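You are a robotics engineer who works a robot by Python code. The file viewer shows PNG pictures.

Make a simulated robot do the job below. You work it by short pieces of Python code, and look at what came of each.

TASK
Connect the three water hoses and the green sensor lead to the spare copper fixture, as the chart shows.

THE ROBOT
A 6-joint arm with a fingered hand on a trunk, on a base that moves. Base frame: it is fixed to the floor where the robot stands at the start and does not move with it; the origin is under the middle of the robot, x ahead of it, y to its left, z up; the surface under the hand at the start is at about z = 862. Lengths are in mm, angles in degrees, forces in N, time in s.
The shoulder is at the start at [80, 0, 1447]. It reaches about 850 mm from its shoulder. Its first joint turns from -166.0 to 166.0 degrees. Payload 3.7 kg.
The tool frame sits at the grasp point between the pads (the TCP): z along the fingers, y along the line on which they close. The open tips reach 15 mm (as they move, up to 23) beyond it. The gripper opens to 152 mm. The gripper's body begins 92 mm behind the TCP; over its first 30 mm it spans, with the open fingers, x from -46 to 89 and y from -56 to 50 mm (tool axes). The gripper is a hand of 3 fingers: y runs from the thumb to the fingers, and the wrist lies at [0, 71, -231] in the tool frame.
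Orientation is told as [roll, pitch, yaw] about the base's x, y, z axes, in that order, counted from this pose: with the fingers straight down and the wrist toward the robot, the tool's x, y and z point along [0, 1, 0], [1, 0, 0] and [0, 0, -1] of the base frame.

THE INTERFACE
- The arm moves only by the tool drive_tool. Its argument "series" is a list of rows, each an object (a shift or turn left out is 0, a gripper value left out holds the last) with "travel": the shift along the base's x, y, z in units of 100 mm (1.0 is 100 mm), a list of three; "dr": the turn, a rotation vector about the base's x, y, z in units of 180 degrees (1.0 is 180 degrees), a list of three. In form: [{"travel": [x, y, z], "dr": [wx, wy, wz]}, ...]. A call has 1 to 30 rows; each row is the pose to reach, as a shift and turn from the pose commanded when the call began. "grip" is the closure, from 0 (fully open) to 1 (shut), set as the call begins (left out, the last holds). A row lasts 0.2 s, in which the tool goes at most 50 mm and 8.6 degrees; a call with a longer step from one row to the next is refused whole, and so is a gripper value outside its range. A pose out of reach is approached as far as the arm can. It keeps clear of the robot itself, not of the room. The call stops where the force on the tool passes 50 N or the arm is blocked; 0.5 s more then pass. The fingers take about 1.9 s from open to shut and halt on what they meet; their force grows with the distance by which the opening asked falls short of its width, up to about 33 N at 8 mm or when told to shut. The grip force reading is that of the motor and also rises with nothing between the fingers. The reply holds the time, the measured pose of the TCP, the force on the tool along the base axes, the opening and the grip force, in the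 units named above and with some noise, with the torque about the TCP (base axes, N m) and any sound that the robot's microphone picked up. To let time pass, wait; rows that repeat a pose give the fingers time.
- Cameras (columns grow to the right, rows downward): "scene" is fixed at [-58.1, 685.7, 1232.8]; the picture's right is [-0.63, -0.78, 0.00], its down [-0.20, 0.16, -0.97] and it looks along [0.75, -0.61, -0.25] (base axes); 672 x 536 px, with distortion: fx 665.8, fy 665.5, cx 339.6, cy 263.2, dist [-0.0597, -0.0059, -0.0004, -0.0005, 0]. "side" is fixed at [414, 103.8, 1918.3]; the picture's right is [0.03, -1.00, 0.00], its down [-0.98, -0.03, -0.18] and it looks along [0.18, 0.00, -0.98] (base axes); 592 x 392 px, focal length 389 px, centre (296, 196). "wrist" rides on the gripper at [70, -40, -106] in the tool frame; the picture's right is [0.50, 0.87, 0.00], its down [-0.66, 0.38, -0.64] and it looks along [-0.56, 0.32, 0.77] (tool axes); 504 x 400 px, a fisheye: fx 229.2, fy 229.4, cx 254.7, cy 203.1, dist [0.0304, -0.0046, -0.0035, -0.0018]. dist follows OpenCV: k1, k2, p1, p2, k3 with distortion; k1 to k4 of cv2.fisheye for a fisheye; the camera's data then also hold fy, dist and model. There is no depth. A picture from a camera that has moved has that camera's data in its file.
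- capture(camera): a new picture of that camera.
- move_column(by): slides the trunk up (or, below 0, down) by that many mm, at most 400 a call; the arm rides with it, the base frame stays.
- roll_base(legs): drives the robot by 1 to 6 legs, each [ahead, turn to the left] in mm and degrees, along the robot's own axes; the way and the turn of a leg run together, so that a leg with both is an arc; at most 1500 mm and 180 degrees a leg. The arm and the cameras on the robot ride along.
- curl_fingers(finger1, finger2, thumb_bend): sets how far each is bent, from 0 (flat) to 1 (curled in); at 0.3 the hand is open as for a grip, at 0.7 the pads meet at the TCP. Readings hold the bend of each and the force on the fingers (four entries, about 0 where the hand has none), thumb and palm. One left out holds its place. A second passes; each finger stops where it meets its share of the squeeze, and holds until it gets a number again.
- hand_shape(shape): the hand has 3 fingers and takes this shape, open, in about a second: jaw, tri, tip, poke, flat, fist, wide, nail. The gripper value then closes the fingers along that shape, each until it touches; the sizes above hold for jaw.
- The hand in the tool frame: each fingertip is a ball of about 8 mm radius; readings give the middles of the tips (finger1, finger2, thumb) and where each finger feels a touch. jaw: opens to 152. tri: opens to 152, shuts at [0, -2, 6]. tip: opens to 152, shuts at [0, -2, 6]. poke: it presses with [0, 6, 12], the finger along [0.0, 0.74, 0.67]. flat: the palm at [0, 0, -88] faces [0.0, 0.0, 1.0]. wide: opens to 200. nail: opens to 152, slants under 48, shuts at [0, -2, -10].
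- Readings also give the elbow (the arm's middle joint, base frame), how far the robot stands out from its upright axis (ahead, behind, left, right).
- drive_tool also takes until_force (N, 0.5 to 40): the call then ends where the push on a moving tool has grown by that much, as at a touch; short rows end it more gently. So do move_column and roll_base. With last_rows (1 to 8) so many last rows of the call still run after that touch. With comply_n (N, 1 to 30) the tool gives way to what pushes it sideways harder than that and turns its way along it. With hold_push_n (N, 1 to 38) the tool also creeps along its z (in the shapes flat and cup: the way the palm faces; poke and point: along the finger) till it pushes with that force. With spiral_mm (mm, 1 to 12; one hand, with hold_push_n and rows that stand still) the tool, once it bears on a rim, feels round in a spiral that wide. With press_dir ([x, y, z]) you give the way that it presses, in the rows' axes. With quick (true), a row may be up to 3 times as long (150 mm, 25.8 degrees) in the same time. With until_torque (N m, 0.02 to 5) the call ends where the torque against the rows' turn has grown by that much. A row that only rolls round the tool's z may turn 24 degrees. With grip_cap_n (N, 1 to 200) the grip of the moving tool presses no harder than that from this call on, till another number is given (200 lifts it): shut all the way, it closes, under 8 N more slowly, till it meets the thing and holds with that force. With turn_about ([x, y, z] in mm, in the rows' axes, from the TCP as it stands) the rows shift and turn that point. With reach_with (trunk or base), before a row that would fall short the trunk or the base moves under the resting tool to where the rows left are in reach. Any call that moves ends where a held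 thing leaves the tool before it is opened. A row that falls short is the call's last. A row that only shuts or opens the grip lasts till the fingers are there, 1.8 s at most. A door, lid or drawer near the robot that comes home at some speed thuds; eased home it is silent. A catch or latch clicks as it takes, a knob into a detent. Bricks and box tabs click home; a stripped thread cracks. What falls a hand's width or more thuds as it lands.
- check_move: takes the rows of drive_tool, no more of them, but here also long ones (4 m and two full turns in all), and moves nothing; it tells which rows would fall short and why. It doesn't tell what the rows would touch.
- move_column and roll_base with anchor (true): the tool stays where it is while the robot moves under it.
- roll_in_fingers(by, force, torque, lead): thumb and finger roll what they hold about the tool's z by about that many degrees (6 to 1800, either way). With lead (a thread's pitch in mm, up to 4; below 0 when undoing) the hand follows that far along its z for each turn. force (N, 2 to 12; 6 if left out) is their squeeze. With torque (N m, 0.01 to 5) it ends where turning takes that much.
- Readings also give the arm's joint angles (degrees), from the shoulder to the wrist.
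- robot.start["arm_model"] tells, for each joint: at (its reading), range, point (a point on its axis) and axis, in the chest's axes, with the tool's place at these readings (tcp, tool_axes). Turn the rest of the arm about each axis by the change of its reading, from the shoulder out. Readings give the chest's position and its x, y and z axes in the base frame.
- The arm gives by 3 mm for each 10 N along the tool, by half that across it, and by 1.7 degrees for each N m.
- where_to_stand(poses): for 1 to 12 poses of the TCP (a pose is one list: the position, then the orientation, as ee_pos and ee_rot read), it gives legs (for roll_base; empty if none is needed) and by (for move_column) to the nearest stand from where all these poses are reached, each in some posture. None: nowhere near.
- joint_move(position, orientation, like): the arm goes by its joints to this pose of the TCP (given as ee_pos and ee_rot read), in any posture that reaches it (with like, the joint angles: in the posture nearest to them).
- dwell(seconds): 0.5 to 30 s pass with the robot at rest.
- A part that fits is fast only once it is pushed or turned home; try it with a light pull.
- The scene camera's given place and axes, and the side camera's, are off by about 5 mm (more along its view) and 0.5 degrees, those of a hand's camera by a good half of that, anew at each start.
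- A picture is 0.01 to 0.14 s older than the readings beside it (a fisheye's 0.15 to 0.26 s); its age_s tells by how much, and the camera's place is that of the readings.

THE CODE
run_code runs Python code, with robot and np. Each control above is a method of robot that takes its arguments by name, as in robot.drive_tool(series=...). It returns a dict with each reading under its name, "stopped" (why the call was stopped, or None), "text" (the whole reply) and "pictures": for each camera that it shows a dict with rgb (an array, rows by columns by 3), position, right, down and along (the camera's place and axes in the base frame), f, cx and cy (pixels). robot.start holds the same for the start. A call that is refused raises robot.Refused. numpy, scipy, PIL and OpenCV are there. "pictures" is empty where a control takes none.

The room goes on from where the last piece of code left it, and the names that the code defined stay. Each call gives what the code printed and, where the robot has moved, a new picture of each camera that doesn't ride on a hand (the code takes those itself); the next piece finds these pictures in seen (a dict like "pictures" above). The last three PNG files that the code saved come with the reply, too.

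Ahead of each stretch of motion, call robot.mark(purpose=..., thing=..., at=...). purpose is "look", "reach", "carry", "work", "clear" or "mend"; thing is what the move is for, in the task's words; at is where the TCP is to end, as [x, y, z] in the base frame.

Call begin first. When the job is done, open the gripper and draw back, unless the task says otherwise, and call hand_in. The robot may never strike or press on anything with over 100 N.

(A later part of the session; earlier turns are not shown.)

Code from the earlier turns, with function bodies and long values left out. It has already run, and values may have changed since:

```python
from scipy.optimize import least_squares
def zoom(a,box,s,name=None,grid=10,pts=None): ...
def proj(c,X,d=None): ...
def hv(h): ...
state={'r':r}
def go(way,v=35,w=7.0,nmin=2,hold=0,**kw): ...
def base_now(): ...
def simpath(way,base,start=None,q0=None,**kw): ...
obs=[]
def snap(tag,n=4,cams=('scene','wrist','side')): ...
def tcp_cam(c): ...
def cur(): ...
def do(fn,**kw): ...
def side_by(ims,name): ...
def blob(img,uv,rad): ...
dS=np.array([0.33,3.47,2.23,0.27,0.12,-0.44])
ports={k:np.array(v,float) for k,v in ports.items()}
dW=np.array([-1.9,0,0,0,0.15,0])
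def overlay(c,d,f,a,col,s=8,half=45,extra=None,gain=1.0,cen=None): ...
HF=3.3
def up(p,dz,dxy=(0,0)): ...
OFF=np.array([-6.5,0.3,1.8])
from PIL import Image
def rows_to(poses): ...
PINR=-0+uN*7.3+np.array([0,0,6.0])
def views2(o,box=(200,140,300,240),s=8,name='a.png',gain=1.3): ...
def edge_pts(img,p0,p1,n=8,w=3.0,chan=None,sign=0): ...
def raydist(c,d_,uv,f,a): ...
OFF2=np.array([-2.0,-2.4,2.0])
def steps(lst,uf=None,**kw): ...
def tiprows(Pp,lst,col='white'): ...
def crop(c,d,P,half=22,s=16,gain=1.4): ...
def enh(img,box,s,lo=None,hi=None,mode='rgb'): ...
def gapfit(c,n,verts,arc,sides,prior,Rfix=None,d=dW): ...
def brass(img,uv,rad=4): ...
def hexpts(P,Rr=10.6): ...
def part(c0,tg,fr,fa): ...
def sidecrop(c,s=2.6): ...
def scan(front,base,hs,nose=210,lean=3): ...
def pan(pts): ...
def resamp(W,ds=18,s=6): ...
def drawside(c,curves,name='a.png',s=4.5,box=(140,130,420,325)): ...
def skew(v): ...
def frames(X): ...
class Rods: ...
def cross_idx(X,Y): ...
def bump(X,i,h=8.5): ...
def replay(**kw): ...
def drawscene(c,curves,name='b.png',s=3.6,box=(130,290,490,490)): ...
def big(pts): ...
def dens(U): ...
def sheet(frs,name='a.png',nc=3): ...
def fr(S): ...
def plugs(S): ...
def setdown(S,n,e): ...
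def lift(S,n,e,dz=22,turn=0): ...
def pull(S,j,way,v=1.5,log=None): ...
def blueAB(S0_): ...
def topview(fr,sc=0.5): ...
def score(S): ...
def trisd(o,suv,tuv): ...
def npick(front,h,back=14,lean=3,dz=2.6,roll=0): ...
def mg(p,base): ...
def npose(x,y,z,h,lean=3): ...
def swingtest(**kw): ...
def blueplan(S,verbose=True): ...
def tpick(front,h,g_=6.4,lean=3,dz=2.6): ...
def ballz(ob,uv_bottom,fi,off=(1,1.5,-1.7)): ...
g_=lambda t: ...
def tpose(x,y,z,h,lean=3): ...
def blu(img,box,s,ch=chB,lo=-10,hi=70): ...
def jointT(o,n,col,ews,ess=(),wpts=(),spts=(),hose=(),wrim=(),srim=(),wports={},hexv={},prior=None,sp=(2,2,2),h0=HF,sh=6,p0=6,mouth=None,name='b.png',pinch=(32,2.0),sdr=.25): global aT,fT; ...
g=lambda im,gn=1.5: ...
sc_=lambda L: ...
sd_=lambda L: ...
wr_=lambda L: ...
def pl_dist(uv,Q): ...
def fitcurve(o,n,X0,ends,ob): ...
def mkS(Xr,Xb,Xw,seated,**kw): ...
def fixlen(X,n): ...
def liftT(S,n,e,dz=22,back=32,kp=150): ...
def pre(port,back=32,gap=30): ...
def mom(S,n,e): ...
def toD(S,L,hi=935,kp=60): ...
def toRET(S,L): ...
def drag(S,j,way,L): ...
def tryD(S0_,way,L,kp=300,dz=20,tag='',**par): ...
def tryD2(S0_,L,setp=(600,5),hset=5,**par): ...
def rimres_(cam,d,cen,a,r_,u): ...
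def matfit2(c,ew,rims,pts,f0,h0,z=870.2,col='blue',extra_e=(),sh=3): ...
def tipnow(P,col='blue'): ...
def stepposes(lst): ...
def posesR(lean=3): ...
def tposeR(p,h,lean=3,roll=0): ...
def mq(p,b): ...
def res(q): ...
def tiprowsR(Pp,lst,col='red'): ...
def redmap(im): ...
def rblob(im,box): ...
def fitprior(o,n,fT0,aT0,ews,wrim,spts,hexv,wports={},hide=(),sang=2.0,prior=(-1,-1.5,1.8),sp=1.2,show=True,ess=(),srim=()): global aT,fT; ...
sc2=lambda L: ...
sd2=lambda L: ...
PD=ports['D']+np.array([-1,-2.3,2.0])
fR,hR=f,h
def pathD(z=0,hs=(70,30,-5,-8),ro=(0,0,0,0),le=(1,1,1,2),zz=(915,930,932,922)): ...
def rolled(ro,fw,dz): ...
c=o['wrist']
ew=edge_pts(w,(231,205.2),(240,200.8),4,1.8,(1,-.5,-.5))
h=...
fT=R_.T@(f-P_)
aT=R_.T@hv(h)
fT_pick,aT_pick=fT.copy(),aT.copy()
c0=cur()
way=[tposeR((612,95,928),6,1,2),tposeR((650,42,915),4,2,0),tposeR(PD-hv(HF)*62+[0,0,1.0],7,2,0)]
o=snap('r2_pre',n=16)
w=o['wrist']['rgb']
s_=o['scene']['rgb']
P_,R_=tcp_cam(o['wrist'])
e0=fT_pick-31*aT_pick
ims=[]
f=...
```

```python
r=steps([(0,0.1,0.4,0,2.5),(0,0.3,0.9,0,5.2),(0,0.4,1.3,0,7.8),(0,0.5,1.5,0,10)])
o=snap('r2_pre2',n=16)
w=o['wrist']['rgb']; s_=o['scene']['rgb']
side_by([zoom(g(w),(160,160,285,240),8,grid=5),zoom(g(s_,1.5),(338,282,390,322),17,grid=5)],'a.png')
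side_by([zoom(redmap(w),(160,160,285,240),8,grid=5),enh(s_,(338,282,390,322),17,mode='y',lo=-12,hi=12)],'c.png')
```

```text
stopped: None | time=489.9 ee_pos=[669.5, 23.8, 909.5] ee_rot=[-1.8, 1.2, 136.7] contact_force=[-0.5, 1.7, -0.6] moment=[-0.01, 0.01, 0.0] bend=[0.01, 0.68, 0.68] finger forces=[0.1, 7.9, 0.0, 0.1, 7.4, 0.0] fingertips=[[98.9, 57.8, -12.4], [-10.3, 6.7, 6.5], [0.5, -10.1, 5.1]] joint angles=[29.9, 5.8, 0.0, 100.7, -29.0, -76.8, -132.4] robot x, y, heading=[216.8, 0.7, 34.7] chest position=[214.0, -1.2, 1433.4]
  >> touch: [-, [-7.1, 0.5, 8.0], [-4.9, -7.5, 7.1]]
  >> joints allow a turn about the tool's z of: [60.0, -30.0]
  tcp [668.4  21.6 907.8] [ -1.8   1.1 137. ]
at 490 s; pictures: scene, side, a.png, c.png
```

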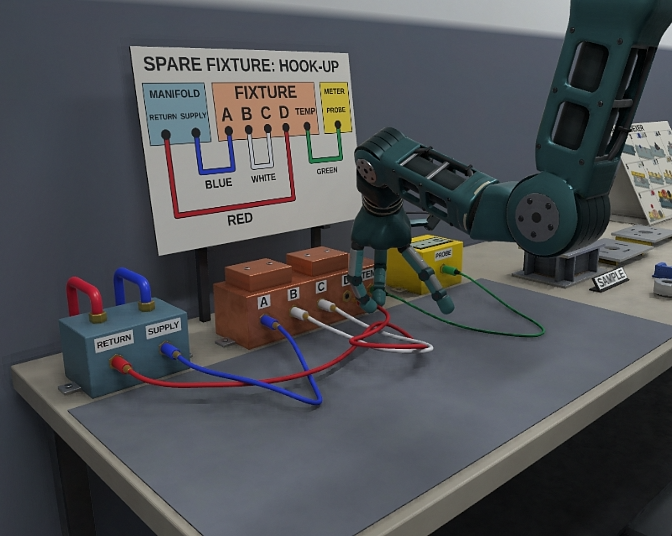

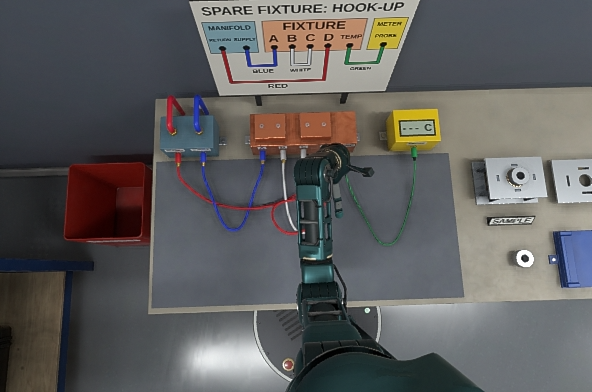

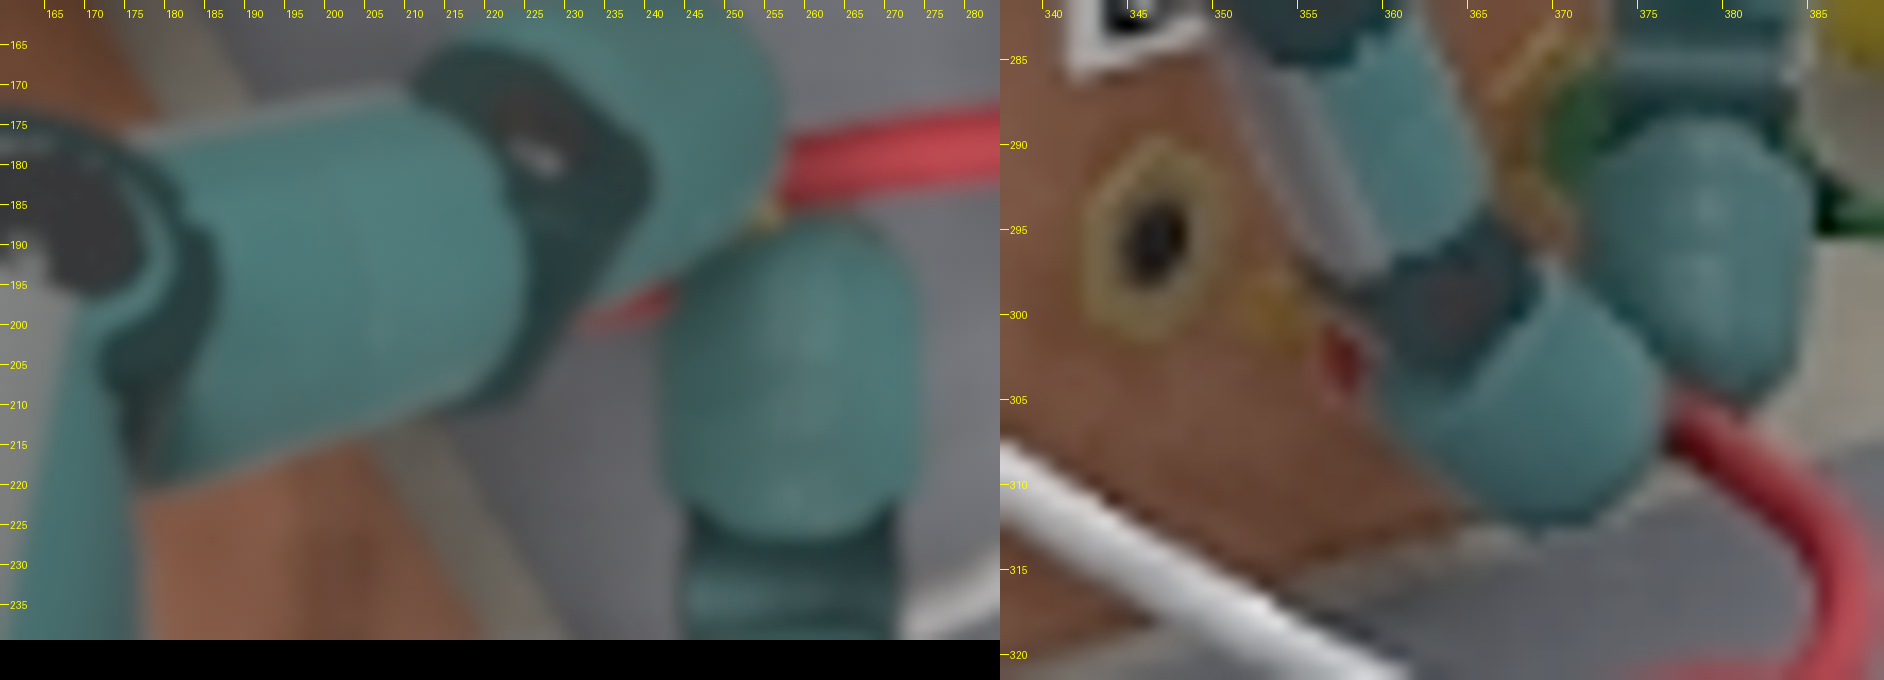

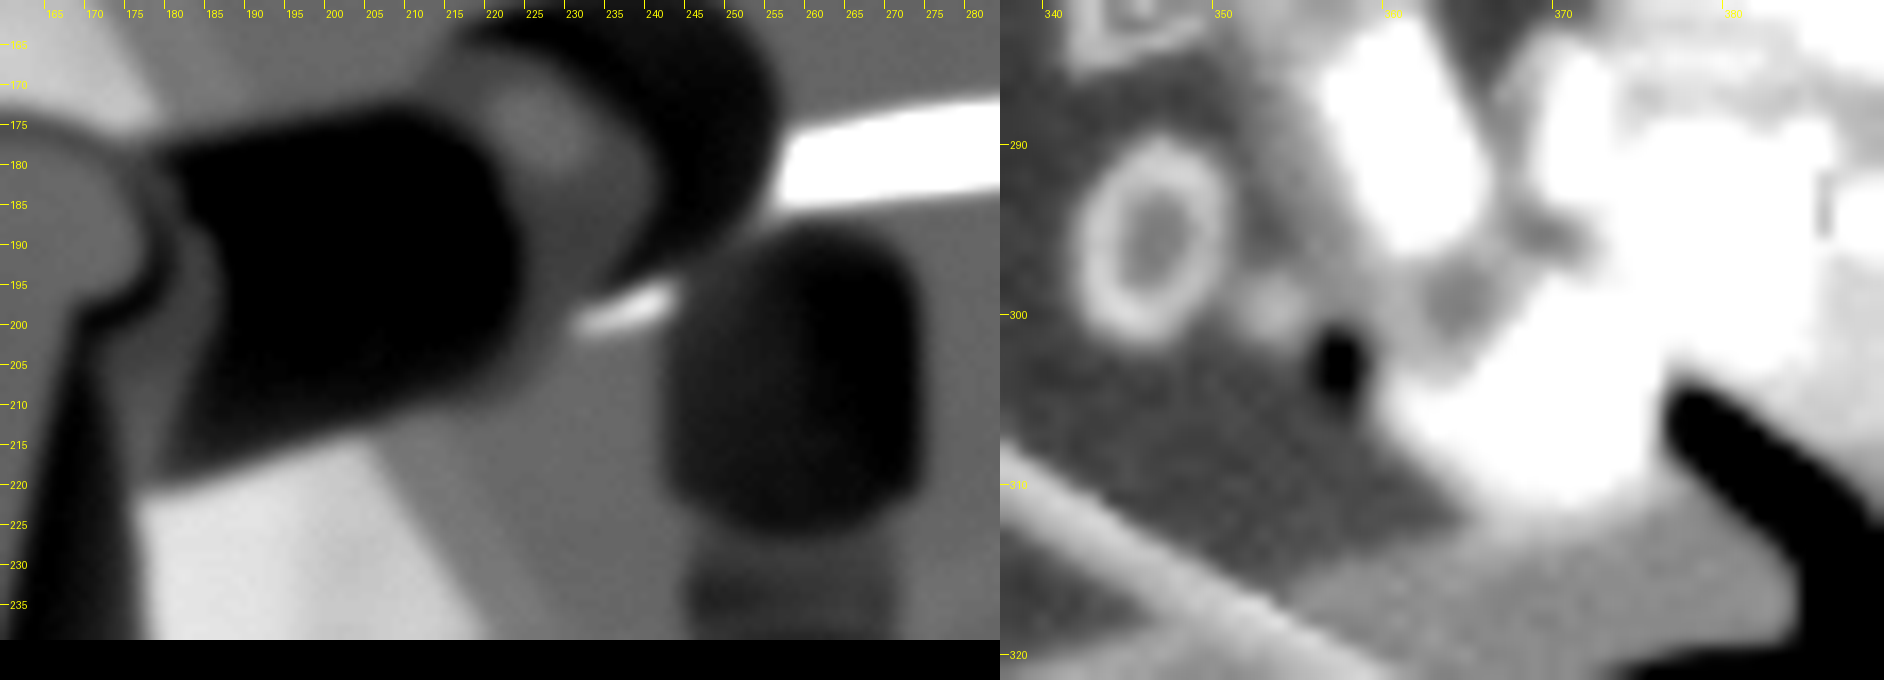

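```python
c=o['wrist']; Pd=ports['D']+np.array([-1,-2.3,2.0]); d0=Pd-ports['D']
pts=np.vstack([proj(c,hexpts(ports[k]+d0,11),dW) for k in('C','TEMP','D')]+[proj(c,np.array([ports['C']+d0-hv(HF)*s for s in(26.3,36.3)]),dW)])
zoom(g(c['rgb'],1.3),(100,110,330,310),6,'a.png',grid=10,pts=pts); print(pts.round(1))
print(blob(s_,(346.6,295.7),3.5),proj(o['scene'],ports['D'],dS))
```

```text
[[203.2 265.2]
 [197.  264.4]
 [192.9 252.3]
 [195.7 241.8]
 [201.9 243.8]
 [205.4 255.1]
 [127.7 158.9]
 [115.1 150.4]
 [111.6 132.3]
 [120.9 124.6]
 [132.1 133.8]
 [135.5 150.1]
 [170.3 222.3]
 [161.  218.4]
 [156.4 202.8]
 [161.8 192.5]
 [170.6 197.6]
 [174.6 211.7]
 [227.8 249.9]
 [239.3 248.2]]
[346.7 295.8] [[346.5 295.5]]
at 490 s; pictures: a.png
```

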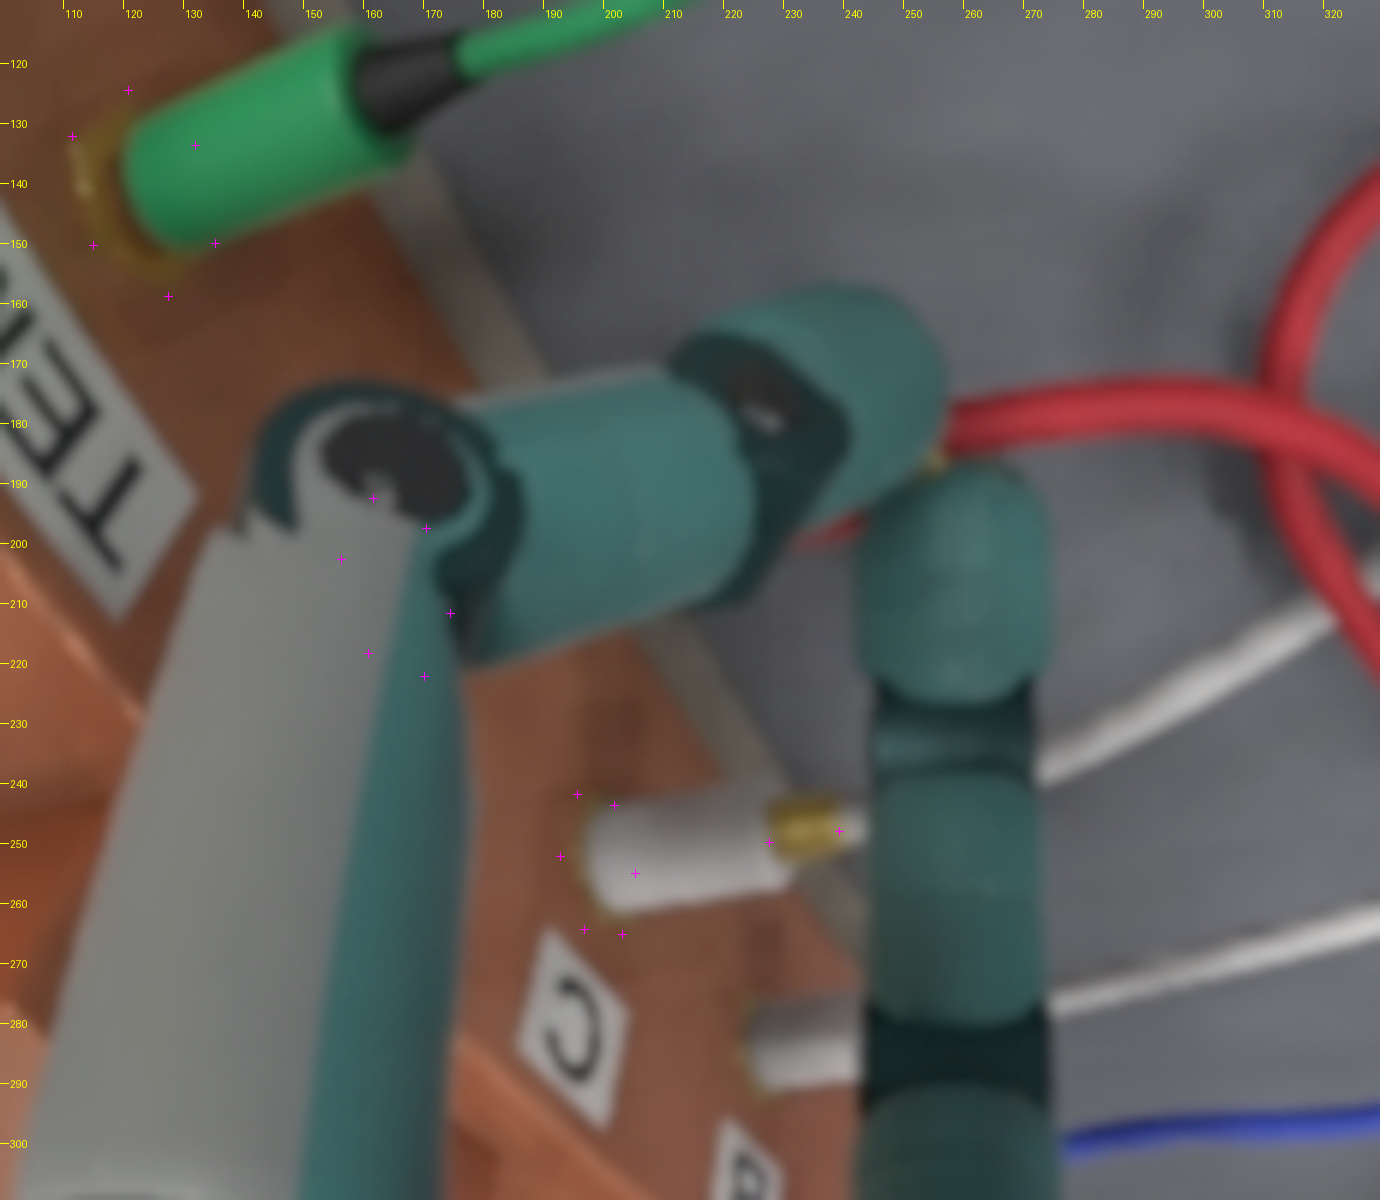

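```python
ports_ex=dict(ports); 
ew=edge_pts(w,(233,201.4),(240,199),4,1.8,(1,-.5,-.5)); print(ew.round(1))
print(brass(s_,(353.3,299.3),2))
def fitD(o,fT0,aT0,ew,spts,srim,wrim=(),wpts=(),refs=(),hexv={},sang=6,prior=(-1,-2.3,2.0),sp=1.2,n='D'):
    global fT,aT
    c=o['wrist']; P_,R_=tcp_cam(c); e0=fT0-aT0*31; u1=np.cross(aT0,[0,0,1.]); u1/=np.linalg.norm(u1); u2=np.cross(aT0,u1)
    def un(q):
        a=aT0+np.radians(q[3])*u1+np.radians(q[4])*u2; a/=np.linalg.norm(a); return e0+q[5:8]+31*a,a
    def res(q):
        d_=q[:3]; ft,at=un(q); f=P_+R_@ft; a=R_@at; off=-d_+q[8:11]
        R=[(d_-np.array(prior))/sp,q[3:5]/sang,q[5:8]/.9,q[8:11]/.6,[(raydist(c,dW,u,f,a)-7.5)/.25 for u in ew]]
        for s_,r_,uv,sg in wrim: R.append([rimres_(c,dW,f-a*s_,a,r_,np.array(uv))/sg])
        for s_,uv,sg in wpts: R.append((proj(c,f-a*s_,dW)[0]-np.array(uv))/sg)
        for s_,r_,uv,sg in srim: R.append([rimres_(o['scene'],dS,f-a*s_+off,a,r_,np.array(uv))/sg])
        for s_,uv,sg in spts: R.append((proj(o['scene'],f-a*s_+off,dS)[0]-np.array(uv))/sg)
        for X,uv,sg in refs: R.append((proj(c,X+d_,dW)[0]-np.array(uv))/sg)
        for k,vs in hexv.items():
            uv=proj(c,hexpts(ports[k]+d_,11.0),dW)
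            for v in vs: R.append((uv[np.argmin(np.linalg.norm(uv-v,axis=1))]-v)/1.0)
        return np.concatenate(R)
    s=least_squares(res,np.r_[prior,np.zeros(8)]+1e-3); q=s.x; fT,aT=un(q); cov=np.linalg.inv(s.jac.T@s.jac)
    def tipf(q): ft,at=un(q); e=P_+R_@(ft+16*at)-ports[n]-q[:3]; return np.array([e@hv(HF),e@hv(HF+90),e[2]])
    G=np.array([(tipf(q+1e-3*np.eye(11)[k])-tipf(q))/1e-3 for k in range(11)]).T; P=ports[n]+q[:3]; a=R_@aT; f=P_+R_@fT
    print('q',q.round(1),'rms %.2f'%np.std(s.fun)); print('tip',tipf(q).round(1),'sd',np.sqrt(np.diag(G@cov@G.T)).round(1),'head %.1f pitch %.1f'%(np.degrees(np.arctan2(a[1],a[0])),np.degrees(np.arcsin(a[2]))),'nose %.1f'%(np.degrees(np.arctan2(aT[1],aT[0]))%360))
    off=-q[:3]+q[8:11]; ex=[(f-a*35.4,4.2,'cyan'),(P,4.3,'lime'),(P,9.9,'lime')]
    side_by([overlay(c,dW,f,a,'red',s=8,half=50,gain=1.3,extra=ex),overlay(o['scene'],dS,f+off,a,'red',s=17,half=24,gain=1.5,extra=[(e[0]+off,e[1],e[2]) for e in ex])],'b.png')
    return P
a0=np.array([np.cos(np.radians(217)),np.sin(np.radians(217)),0.0]); f0=fT_pick-31*aT_pick+31*a0
refs=[(ports['C']-hv(HF)*36.2,(239.0,247.7),.7)]
P1=fitD(o,f0,a0,ew,[(-14.5,(353.3,299.3),.5),(35.5,(377.4,305.9),.6)],[(0,7.5,(356.2,301.8),.5),(0,7.5,(357.6,305.2),.6)],wpts=[(35.5,(256.6,181),.8)],refs=refs,hexv={'TEMP':[(111.5,133.5),(115.3,149.5),(127.3,157.5)]})
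```

```text
[[233.2 201.9]
 [235.5 201.1]
 [237.9 200.4]
 [240.2 199.6]]
code260:10: RuntimeWarning: invalid value encountered in divide
  yy,xx=np.mgrid[y0-rad:y0+rad+1,x0-rad:x0+rad+1]; return np.array([(w*xx).sum(),(w*yy).sum()])/w.sum()
[nan nan]
q [-0.9 -2.5  1.8  0.2 -1.5 -0.8  0.2 -0.1  0.   0.1 -0.2] rms 0.52
tip [-16.8   3.4  -1. ] sd [0.6 0.9 0.9] head 10.2 pitch 0.6 nose 216.8
at 490 s; pictures: b.png
```

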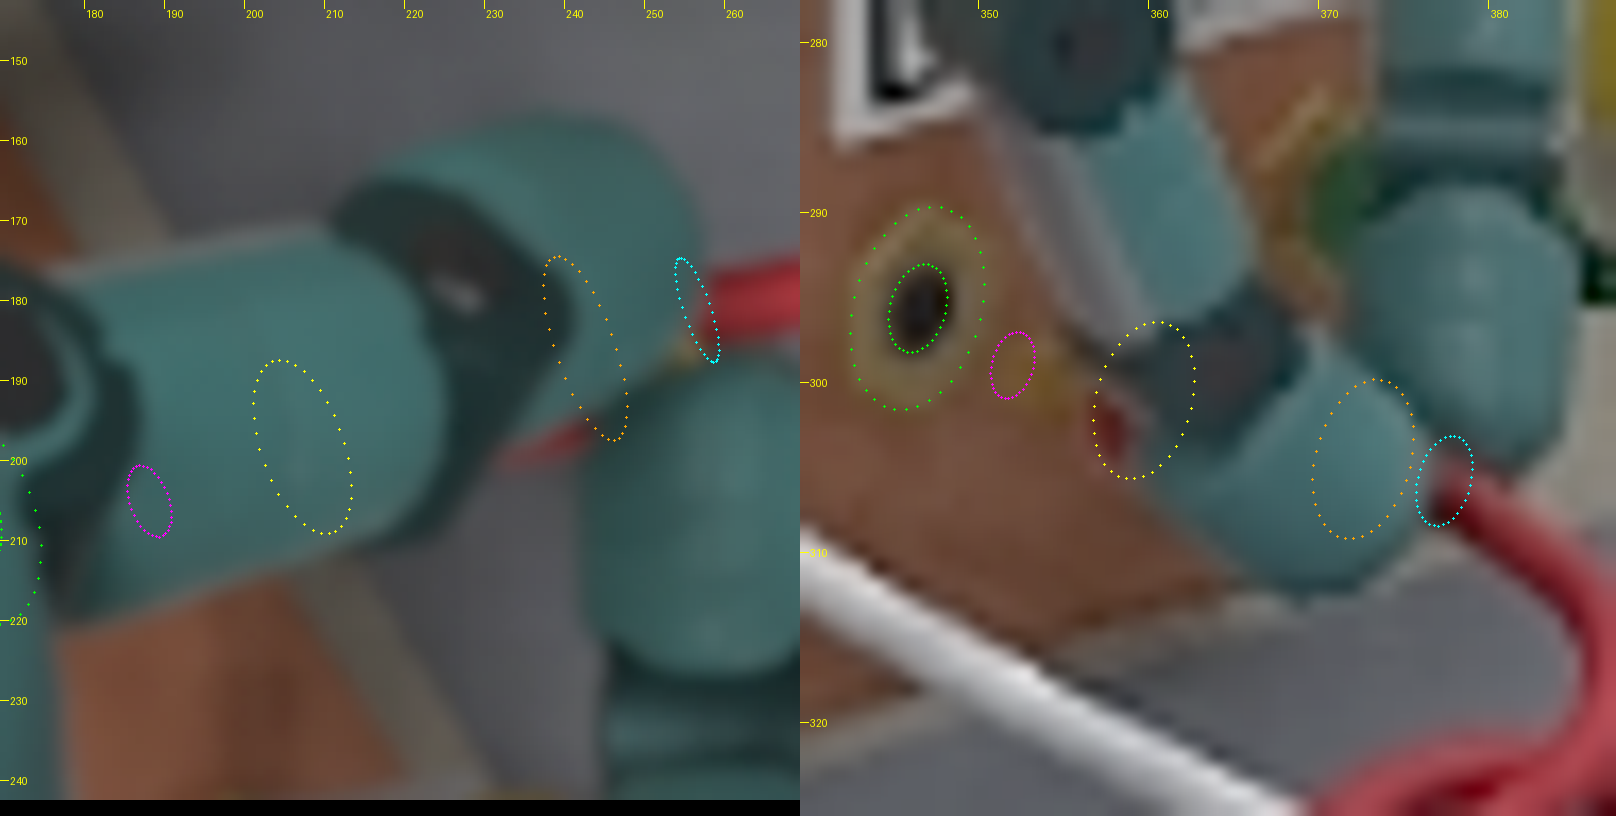

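```python
fT_p,aT_p=fT.copy(),aT.copy()
ps=tiprows(P1,[(-14.5,2.7,-0.8,0.8,9.3),(-12,1.9,-0.5,1,8.3),(-9.5,1.3,-0.2,1.2,7.4),(-7.3,0.9,0,1.3,6.8),(-6,0.8,0,1.3,6.5)],'red')
r=do('drive_tool',series=rows_to(ps),until_force=3)
o=snap('r2_near',n=16)
w=o['wrist']['rgb']; s_=o['scene']['rgb']; tipnow(P1,'red')
c=o['wrist']; d0=P1-ports['D']
pts=np.vstack([proj(c,hexpts(ports[k]+d0,11),dW) for k in('TEMP','D')]+[proj(c,np.array([ports['C']+d0-hv(HF)*s for s in(36.2,)]),dW)]); print(pts.round(1))
side_by([zoom(g(w,1.4),(115,115,270,260),6,grid=10,pts=pts),zoom(g(s_,1.5),(336,282,386,318),18,grid=5)],'a.png')
side_by([zoom(redmap(w),(160,160,285,240),8,grid=5),enh(s_,(336,282,386,318),17,mode='y',lo=-12,hi=12)],'c.png')
```

```text
stopped: None | time=491.2 ee_pos=[679.8, 25.4, 909.1] ee_rot=[-2.2, 1.5, 133.3] contact_force=[0.8, 0.3, 0.5] moment=[0.04, -0.01, -0.07] bend=[0.01, 0.68, 0.68] finger forces=[0.0, 7.7, 0.0, 0.0, 7.2, 0.0] fingertips=[[98.9, 57.8, -12.4], [-10.3, 6.7, 6.5], [0.5, -10.1, 5.1]] joint angles=[29.3, 7.8, 0.0, 98.1, -30.9, -77.8, -128.5] robot x, y, heading=[216.8, 0.7, 34.7] chest position=[214.1, -1.3, 1433.4]
  >> touch: [-, [-7.2, 0.8, 8.7], [-5.2, -8.0, 7.4]]
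  >> joints allow a turn about the tool's z of: [60.0, -30.0]
  tcp [680.6  24.4 909. ] [ -2.2   1.3 133.6]
head 6.8 pitch 1.0 tip [-4.2  2.3  0.7] tail [-0.5 -0.2]
[[141.7 154.3]
 [128.7 145.7]
 [124.5 127.5]
 [133.4 120.1]
 [145.  129.4]
 [149.1 145.6]
 [186.8 218.5]
 [177.5 214.5]
 [172.3 198.7]
 [177.1 188.4]
 [186.1 193.6]
 [190.6 207.9]
 [257.7 242.8]]
at 491 s; pictures: scene, side, a.png, c.png
```

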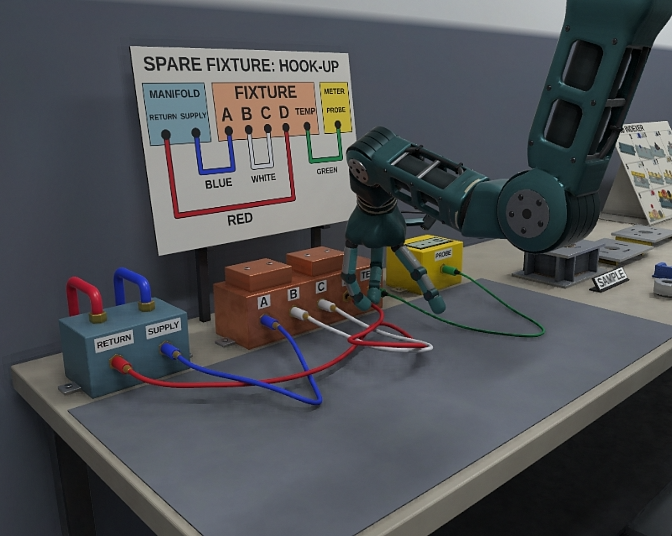

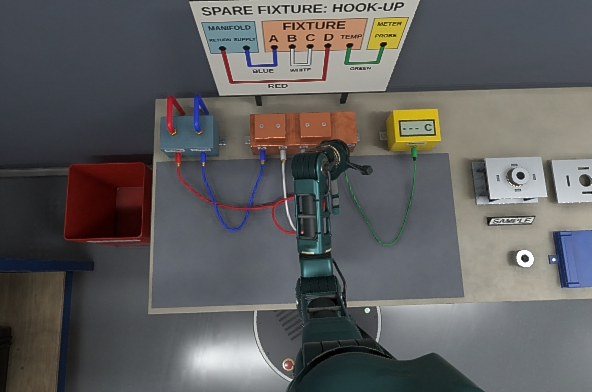

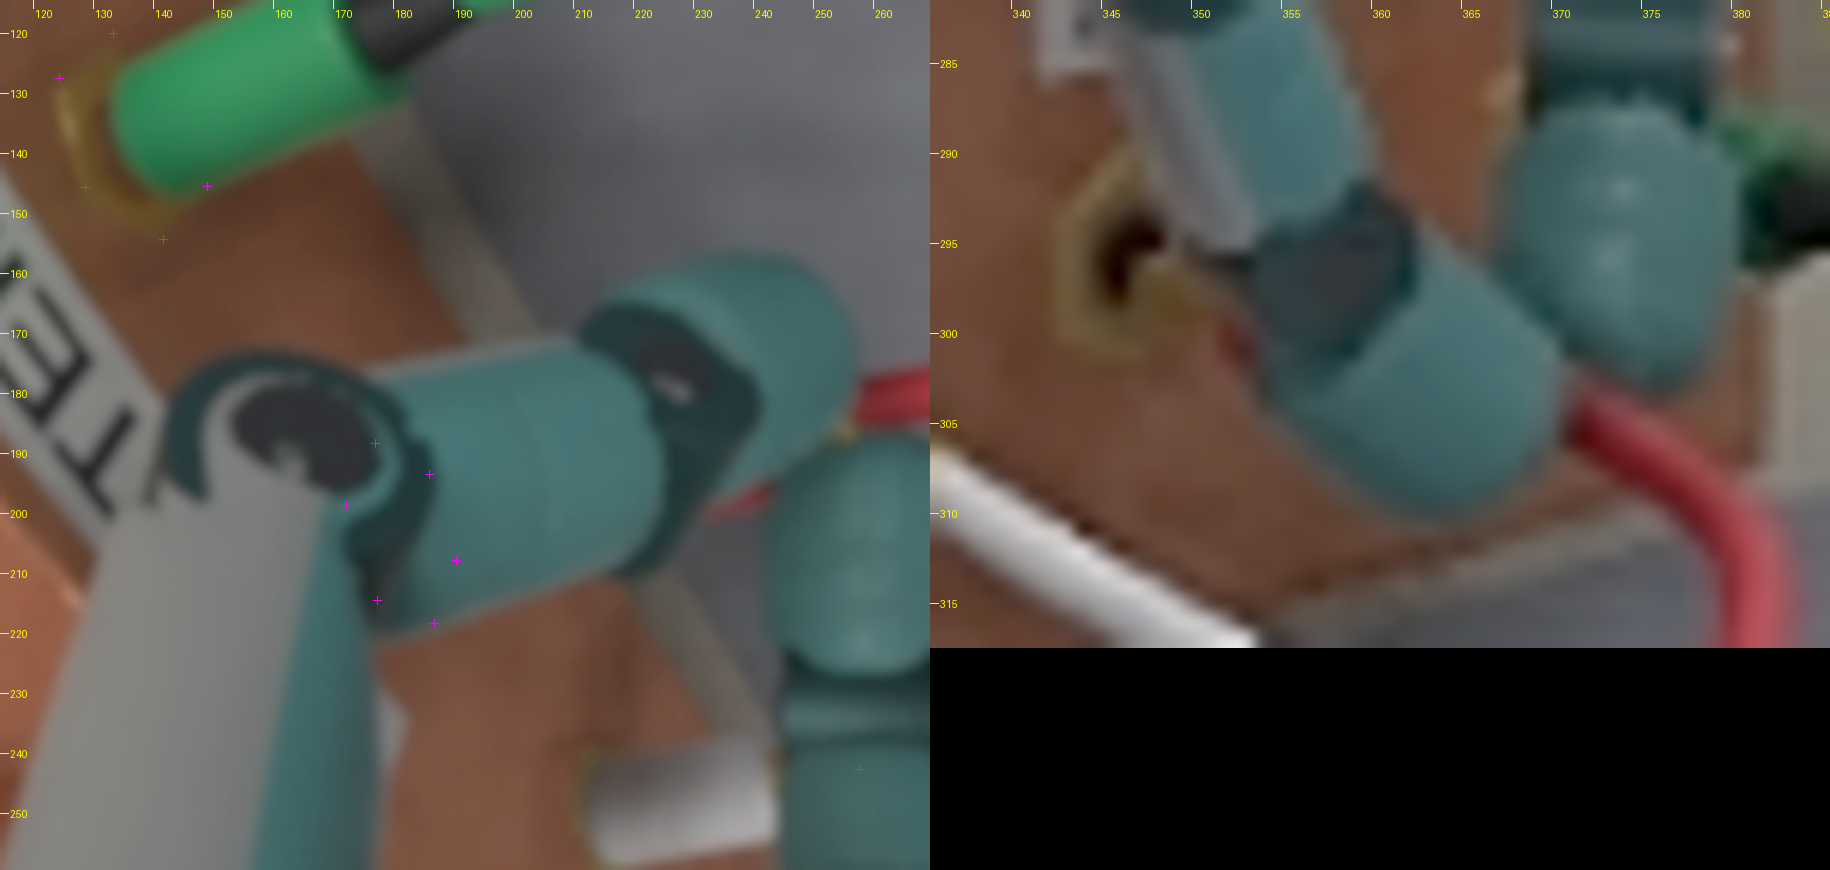

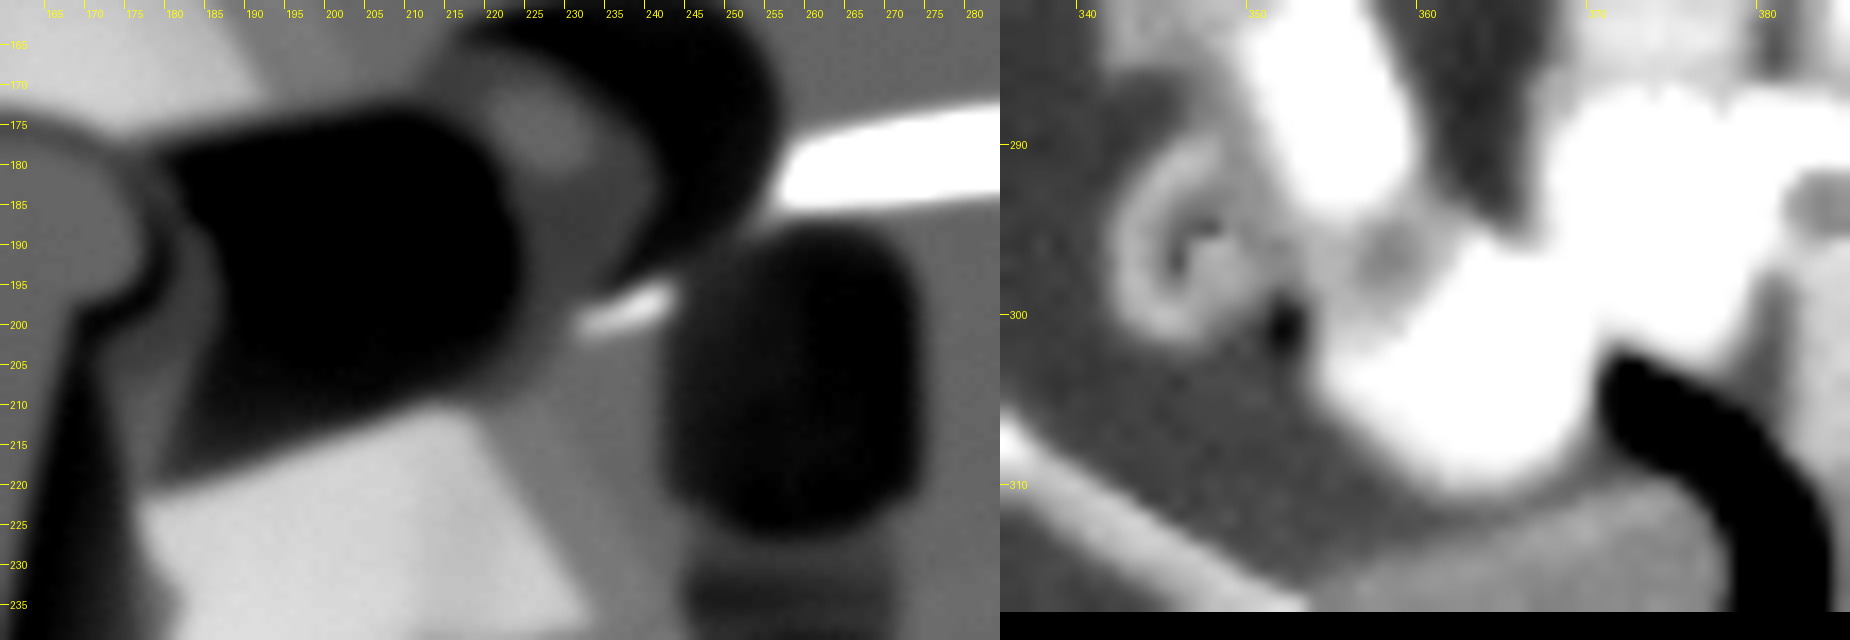

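```python
np.set_printoptions(precision=2,suppress=True)
print(P1,fT,aT,PINR,OFF,OFF2)
```

```text
[737.68  27.18 900.63] [-28.43 -23.06   9.66] [-0.8  -0.6   0.03] [-6.32 -3.65  6.  ] [-6.5  0.3  1.8] [-2.  -2.4  2. ]
at 491 s; pictures: none, as the robot has not moved
```

```python
o=snap('r2_near2',6)
ew=edge_pts(o['wrist']['rgb'],(233,201.8),(240,199.5),4,3,None) if False else [np.array([233,201.8]),np.array([236.5,200.7]),np.array([240,199.5])]
P2=fitD(o,fT_p,aT_p,ew,[(-14.5,(348.5,297.7),.7),(35.4,(371.3,303.7),1.2)],[(0,7.5,(351.3,300),.7),(0,7.5,(352.5,302.5),.7)],wpts=[(35.4,(256.6,181.5),1.2)],hexv={'TEMP':[np.array(v) for v in [(124.3,128.5),(128.7,145),(141.3,153.5)]]},sang=2)
print(P2,list(ports.keys()))
tipnow(P2,'red')
```

```text
q [-0.7 -2.6  1.8 -0.1 -1.4  0.   0.2  0.  -0.2 -0.1 -0.2] rms 0.40
tip [-4.5  2.5 -0.5] sd [0.8 1.  1. ] head 6.7 pitch -0.4 nose 216.9
[737.87  27.14 900.58] ['RET', 'SUP', 'A', 'B', 'C', 'D', 'TEMP', 'PROBE']
head 6.7 pitch -0.4 tip [-4.5  2.5 -0.5] tail [-0.3 -0.2]
at 491 s; pictures: b.png
```

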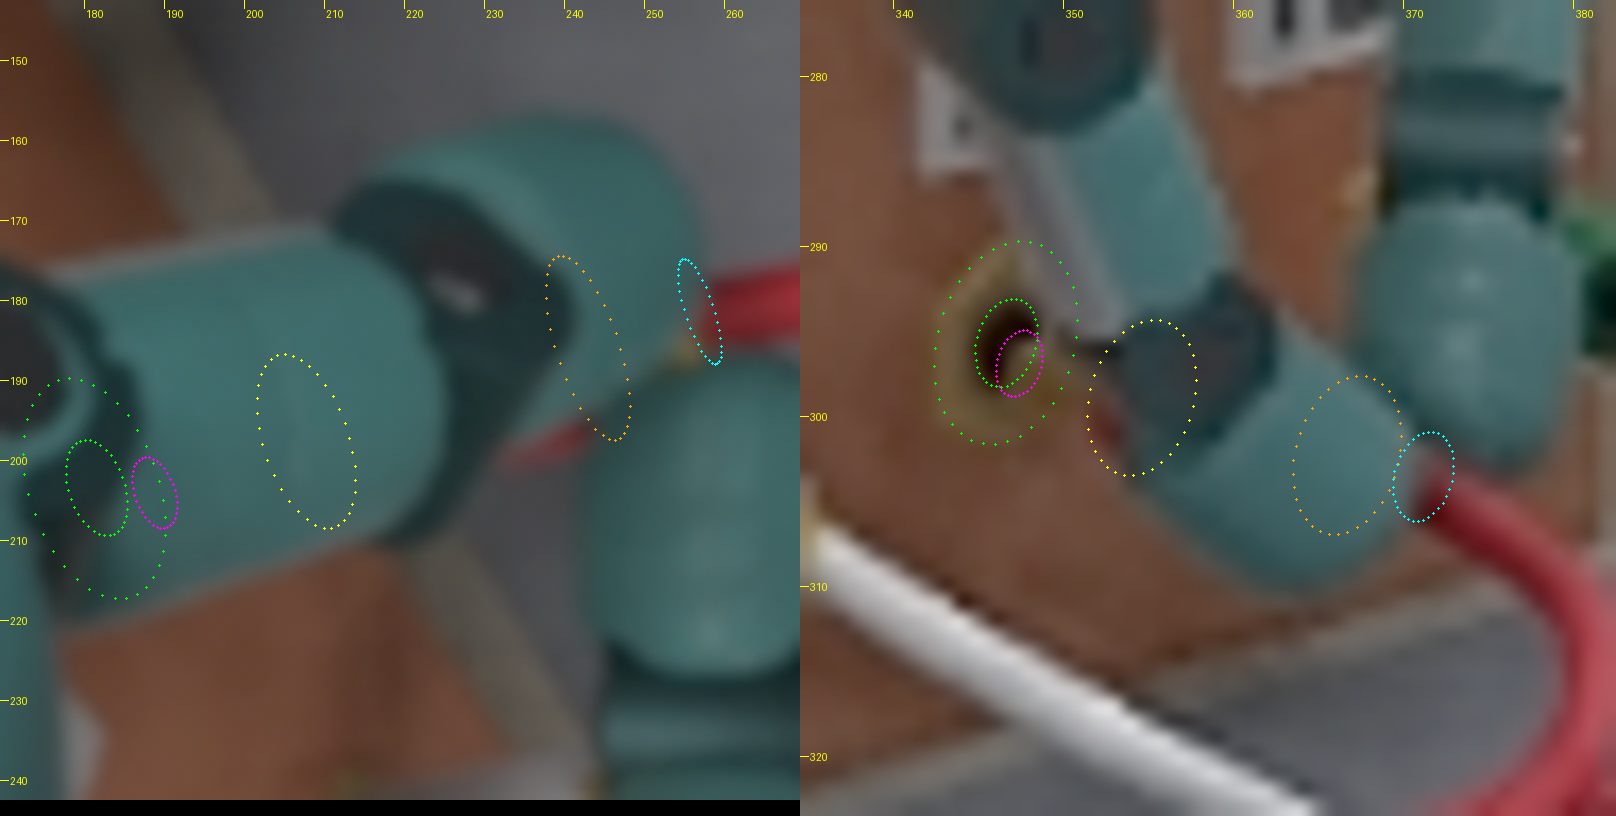

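```python
P1=P2
ps=tiprows(P1,[(-4,1.3,0,0,5.5),(-2.5,0.6,0.3,0.3,4.5),(-0.5,0.5,0.3,0.5,4),(1.5,0.4,0.3,0.5,4),(4,0.3,0.2,0.5,4)],'red')
robot.mark(purpose='carry',thing='red hose plug into port D',at=ps[-1][0].tolist())
r=do('drive_tool',series=rows_to(ps),until_force=3.5)
tipnow(P1,'red')
o=snap('r2_in1',4); views2(o,box=(170,140,280,240),s=7)
```

```text
stopped: stopped in row 5: the force on the tool changed by as much as was asked; the commanded pose now lies on the row's line, as far along as the tool got | time=492.9 ee_pos=[682.9, 27.1, 909.3] ee_rot=[-3.0, 2.0, 130.4] contact_force=[-1.7, -0.1, 0.5] moment=[-0.03, 0.01, -0.07] bend=[0.01, 0.69, 0.7] finger forces=[0.0, 2.7, 0.1, 0.0, 3.8, 0.1] fingertips=[[98.9, 57.8, -12.4], [-8.7, 6.0, 5.6], [0.1, -11.4, 8.8]] joint angles=[28.8, 8.2, 0.0, 97.5, -32.5, -78.5, -124.9] robot x, y, heading=[216.8, 0.7, 34.7] chest position=[213.3, -1.1, 1433.5]
  >> touch: [-, [-9.2, 0.6, 12.9], [-6.3, -9.4, 10.6]]
  >> joints allow a turn about the tool's z of: [60.0, -40.0]
  >> stopped in row 5: the force on the tool changed by as much as was asked; the commanded pose now lies on the row's line, as far along as the tool got
  tcp [682.8  25.2 910.2] [ -3.1   1.9 130.5]
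head 3.7 pitch 0.7 tip [-2.1  0.4  1.7] tail [0.  1.1]
at 493 s; pictures: scene, side, a.png
```

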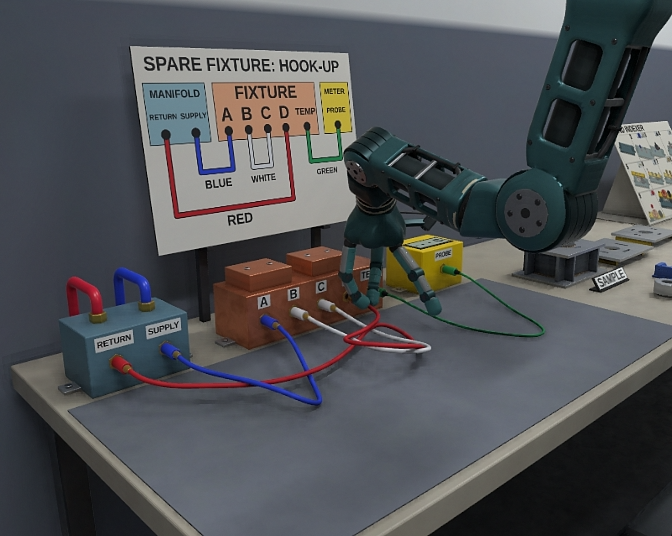

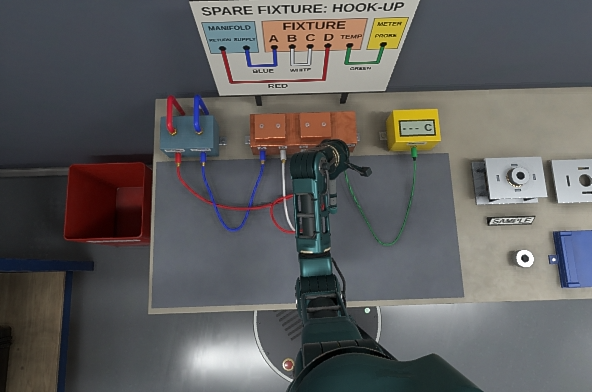

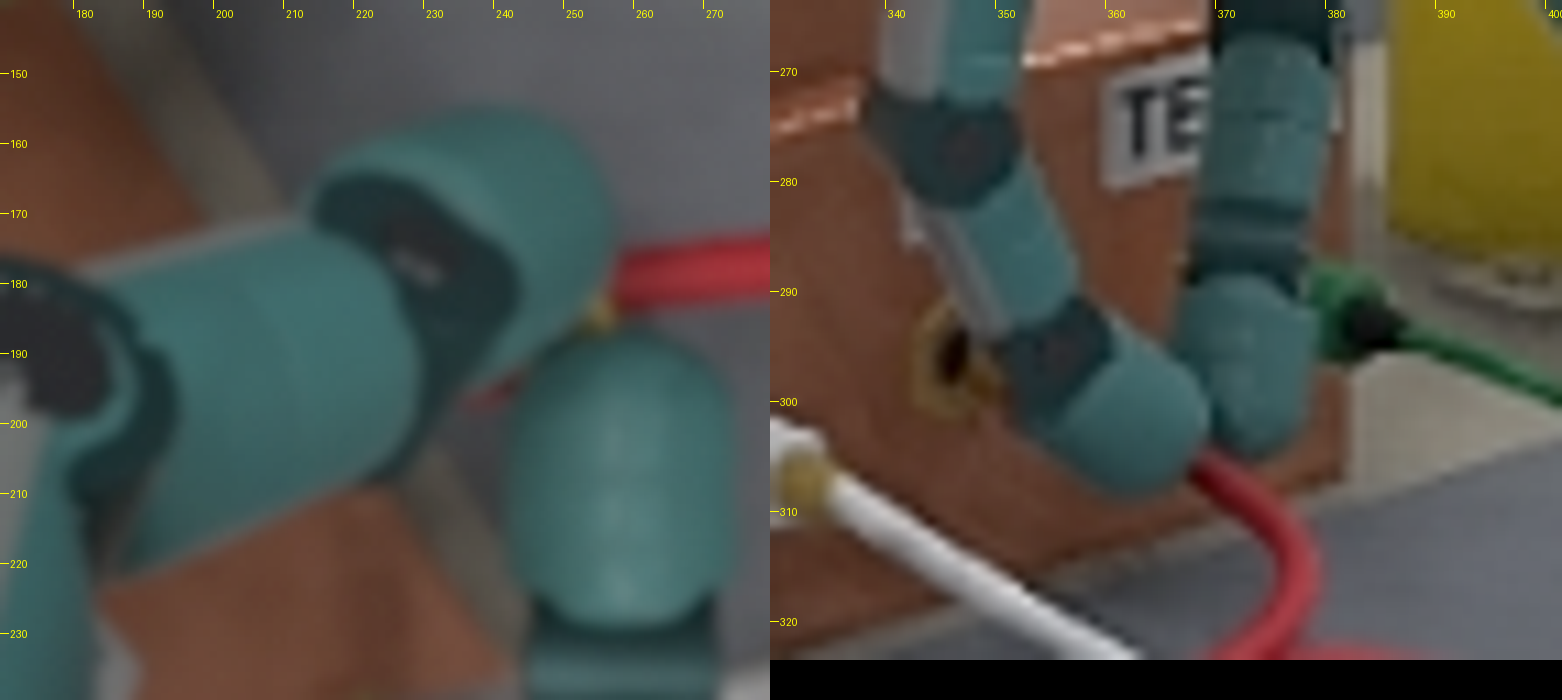

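```python
o_prev=[x for x in obs if x['tag']=='r2_near2'][-1]
o=snap('r2_in1b',10)
a=zoom(g(o_prev['scene']['rgb'],1.7),(336,282,380,316),17,grid=5)
b=zoom(g(o['scene']['rgb'],1.7),(336,282,380,316),17,grid=5)
side_by([a,b],'a.png')
a=zoom(g(o_prev['wrist']['rgb'],1.5),(215,165,275,215),13,grid=5)
b=zoom(g(o['wrist']['rgb'],1.5),(215,165,275,215),13,grid=5)
side_by([a,b],'b.png')
print(state['r']['text'])
```

```text
time: 492.9
ee_pos: [682.9, 27.1, 909.3]
ee_rot: [-3.0, 2.0, 130.4]
contact_force: [-1.7, -0.1, 0.5]
moment: [-0.03, 0.01, -0.07]
gripper_width: 107.0
grasp_force: 3.5
shape: fingers
bend: [0.01, 0.69, 0.7]
finger forces: [0.0, 2.7, 0.1, 0.0, 3.8, 0.1]
fingertips: [[98.9, 57.8, -12.4], [-8.7, 6.0, 5.6], [0.1, -11.4, 8.8]]
touch: [-, [-9.2, 0.6, 12.9], [-6.3, -9.4, 10.6]]
joint angles: [28.8, 8.2, 0.0, 97.5, -32.5, -78.5, -124.9]
elbow: [363.6, 50.0, 1099.7]
joints allow a turn about the tool's z of: [60.0, -40.0]
trunk travel left (down, up): [-794.0, 46.0]
robot x, y, heading: [216.8, 0.7, 34.7]
stands out: [452.0, 268.0, 304.0, 307.0]
chest position: [213.3, -1.1, 1433.5]
chest axes: [[0.8253, 0.5647, 0.0004], [-0.5647, 0.8253, -0.0002], [-0.0004, 0.0, 1.0]]
stopped in row 5: the force on the tool changed by as much as was asked; the commanded pose now lies on the row's line, as far along as the tool got
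at 493 s; pictures: a.png, b.png
```

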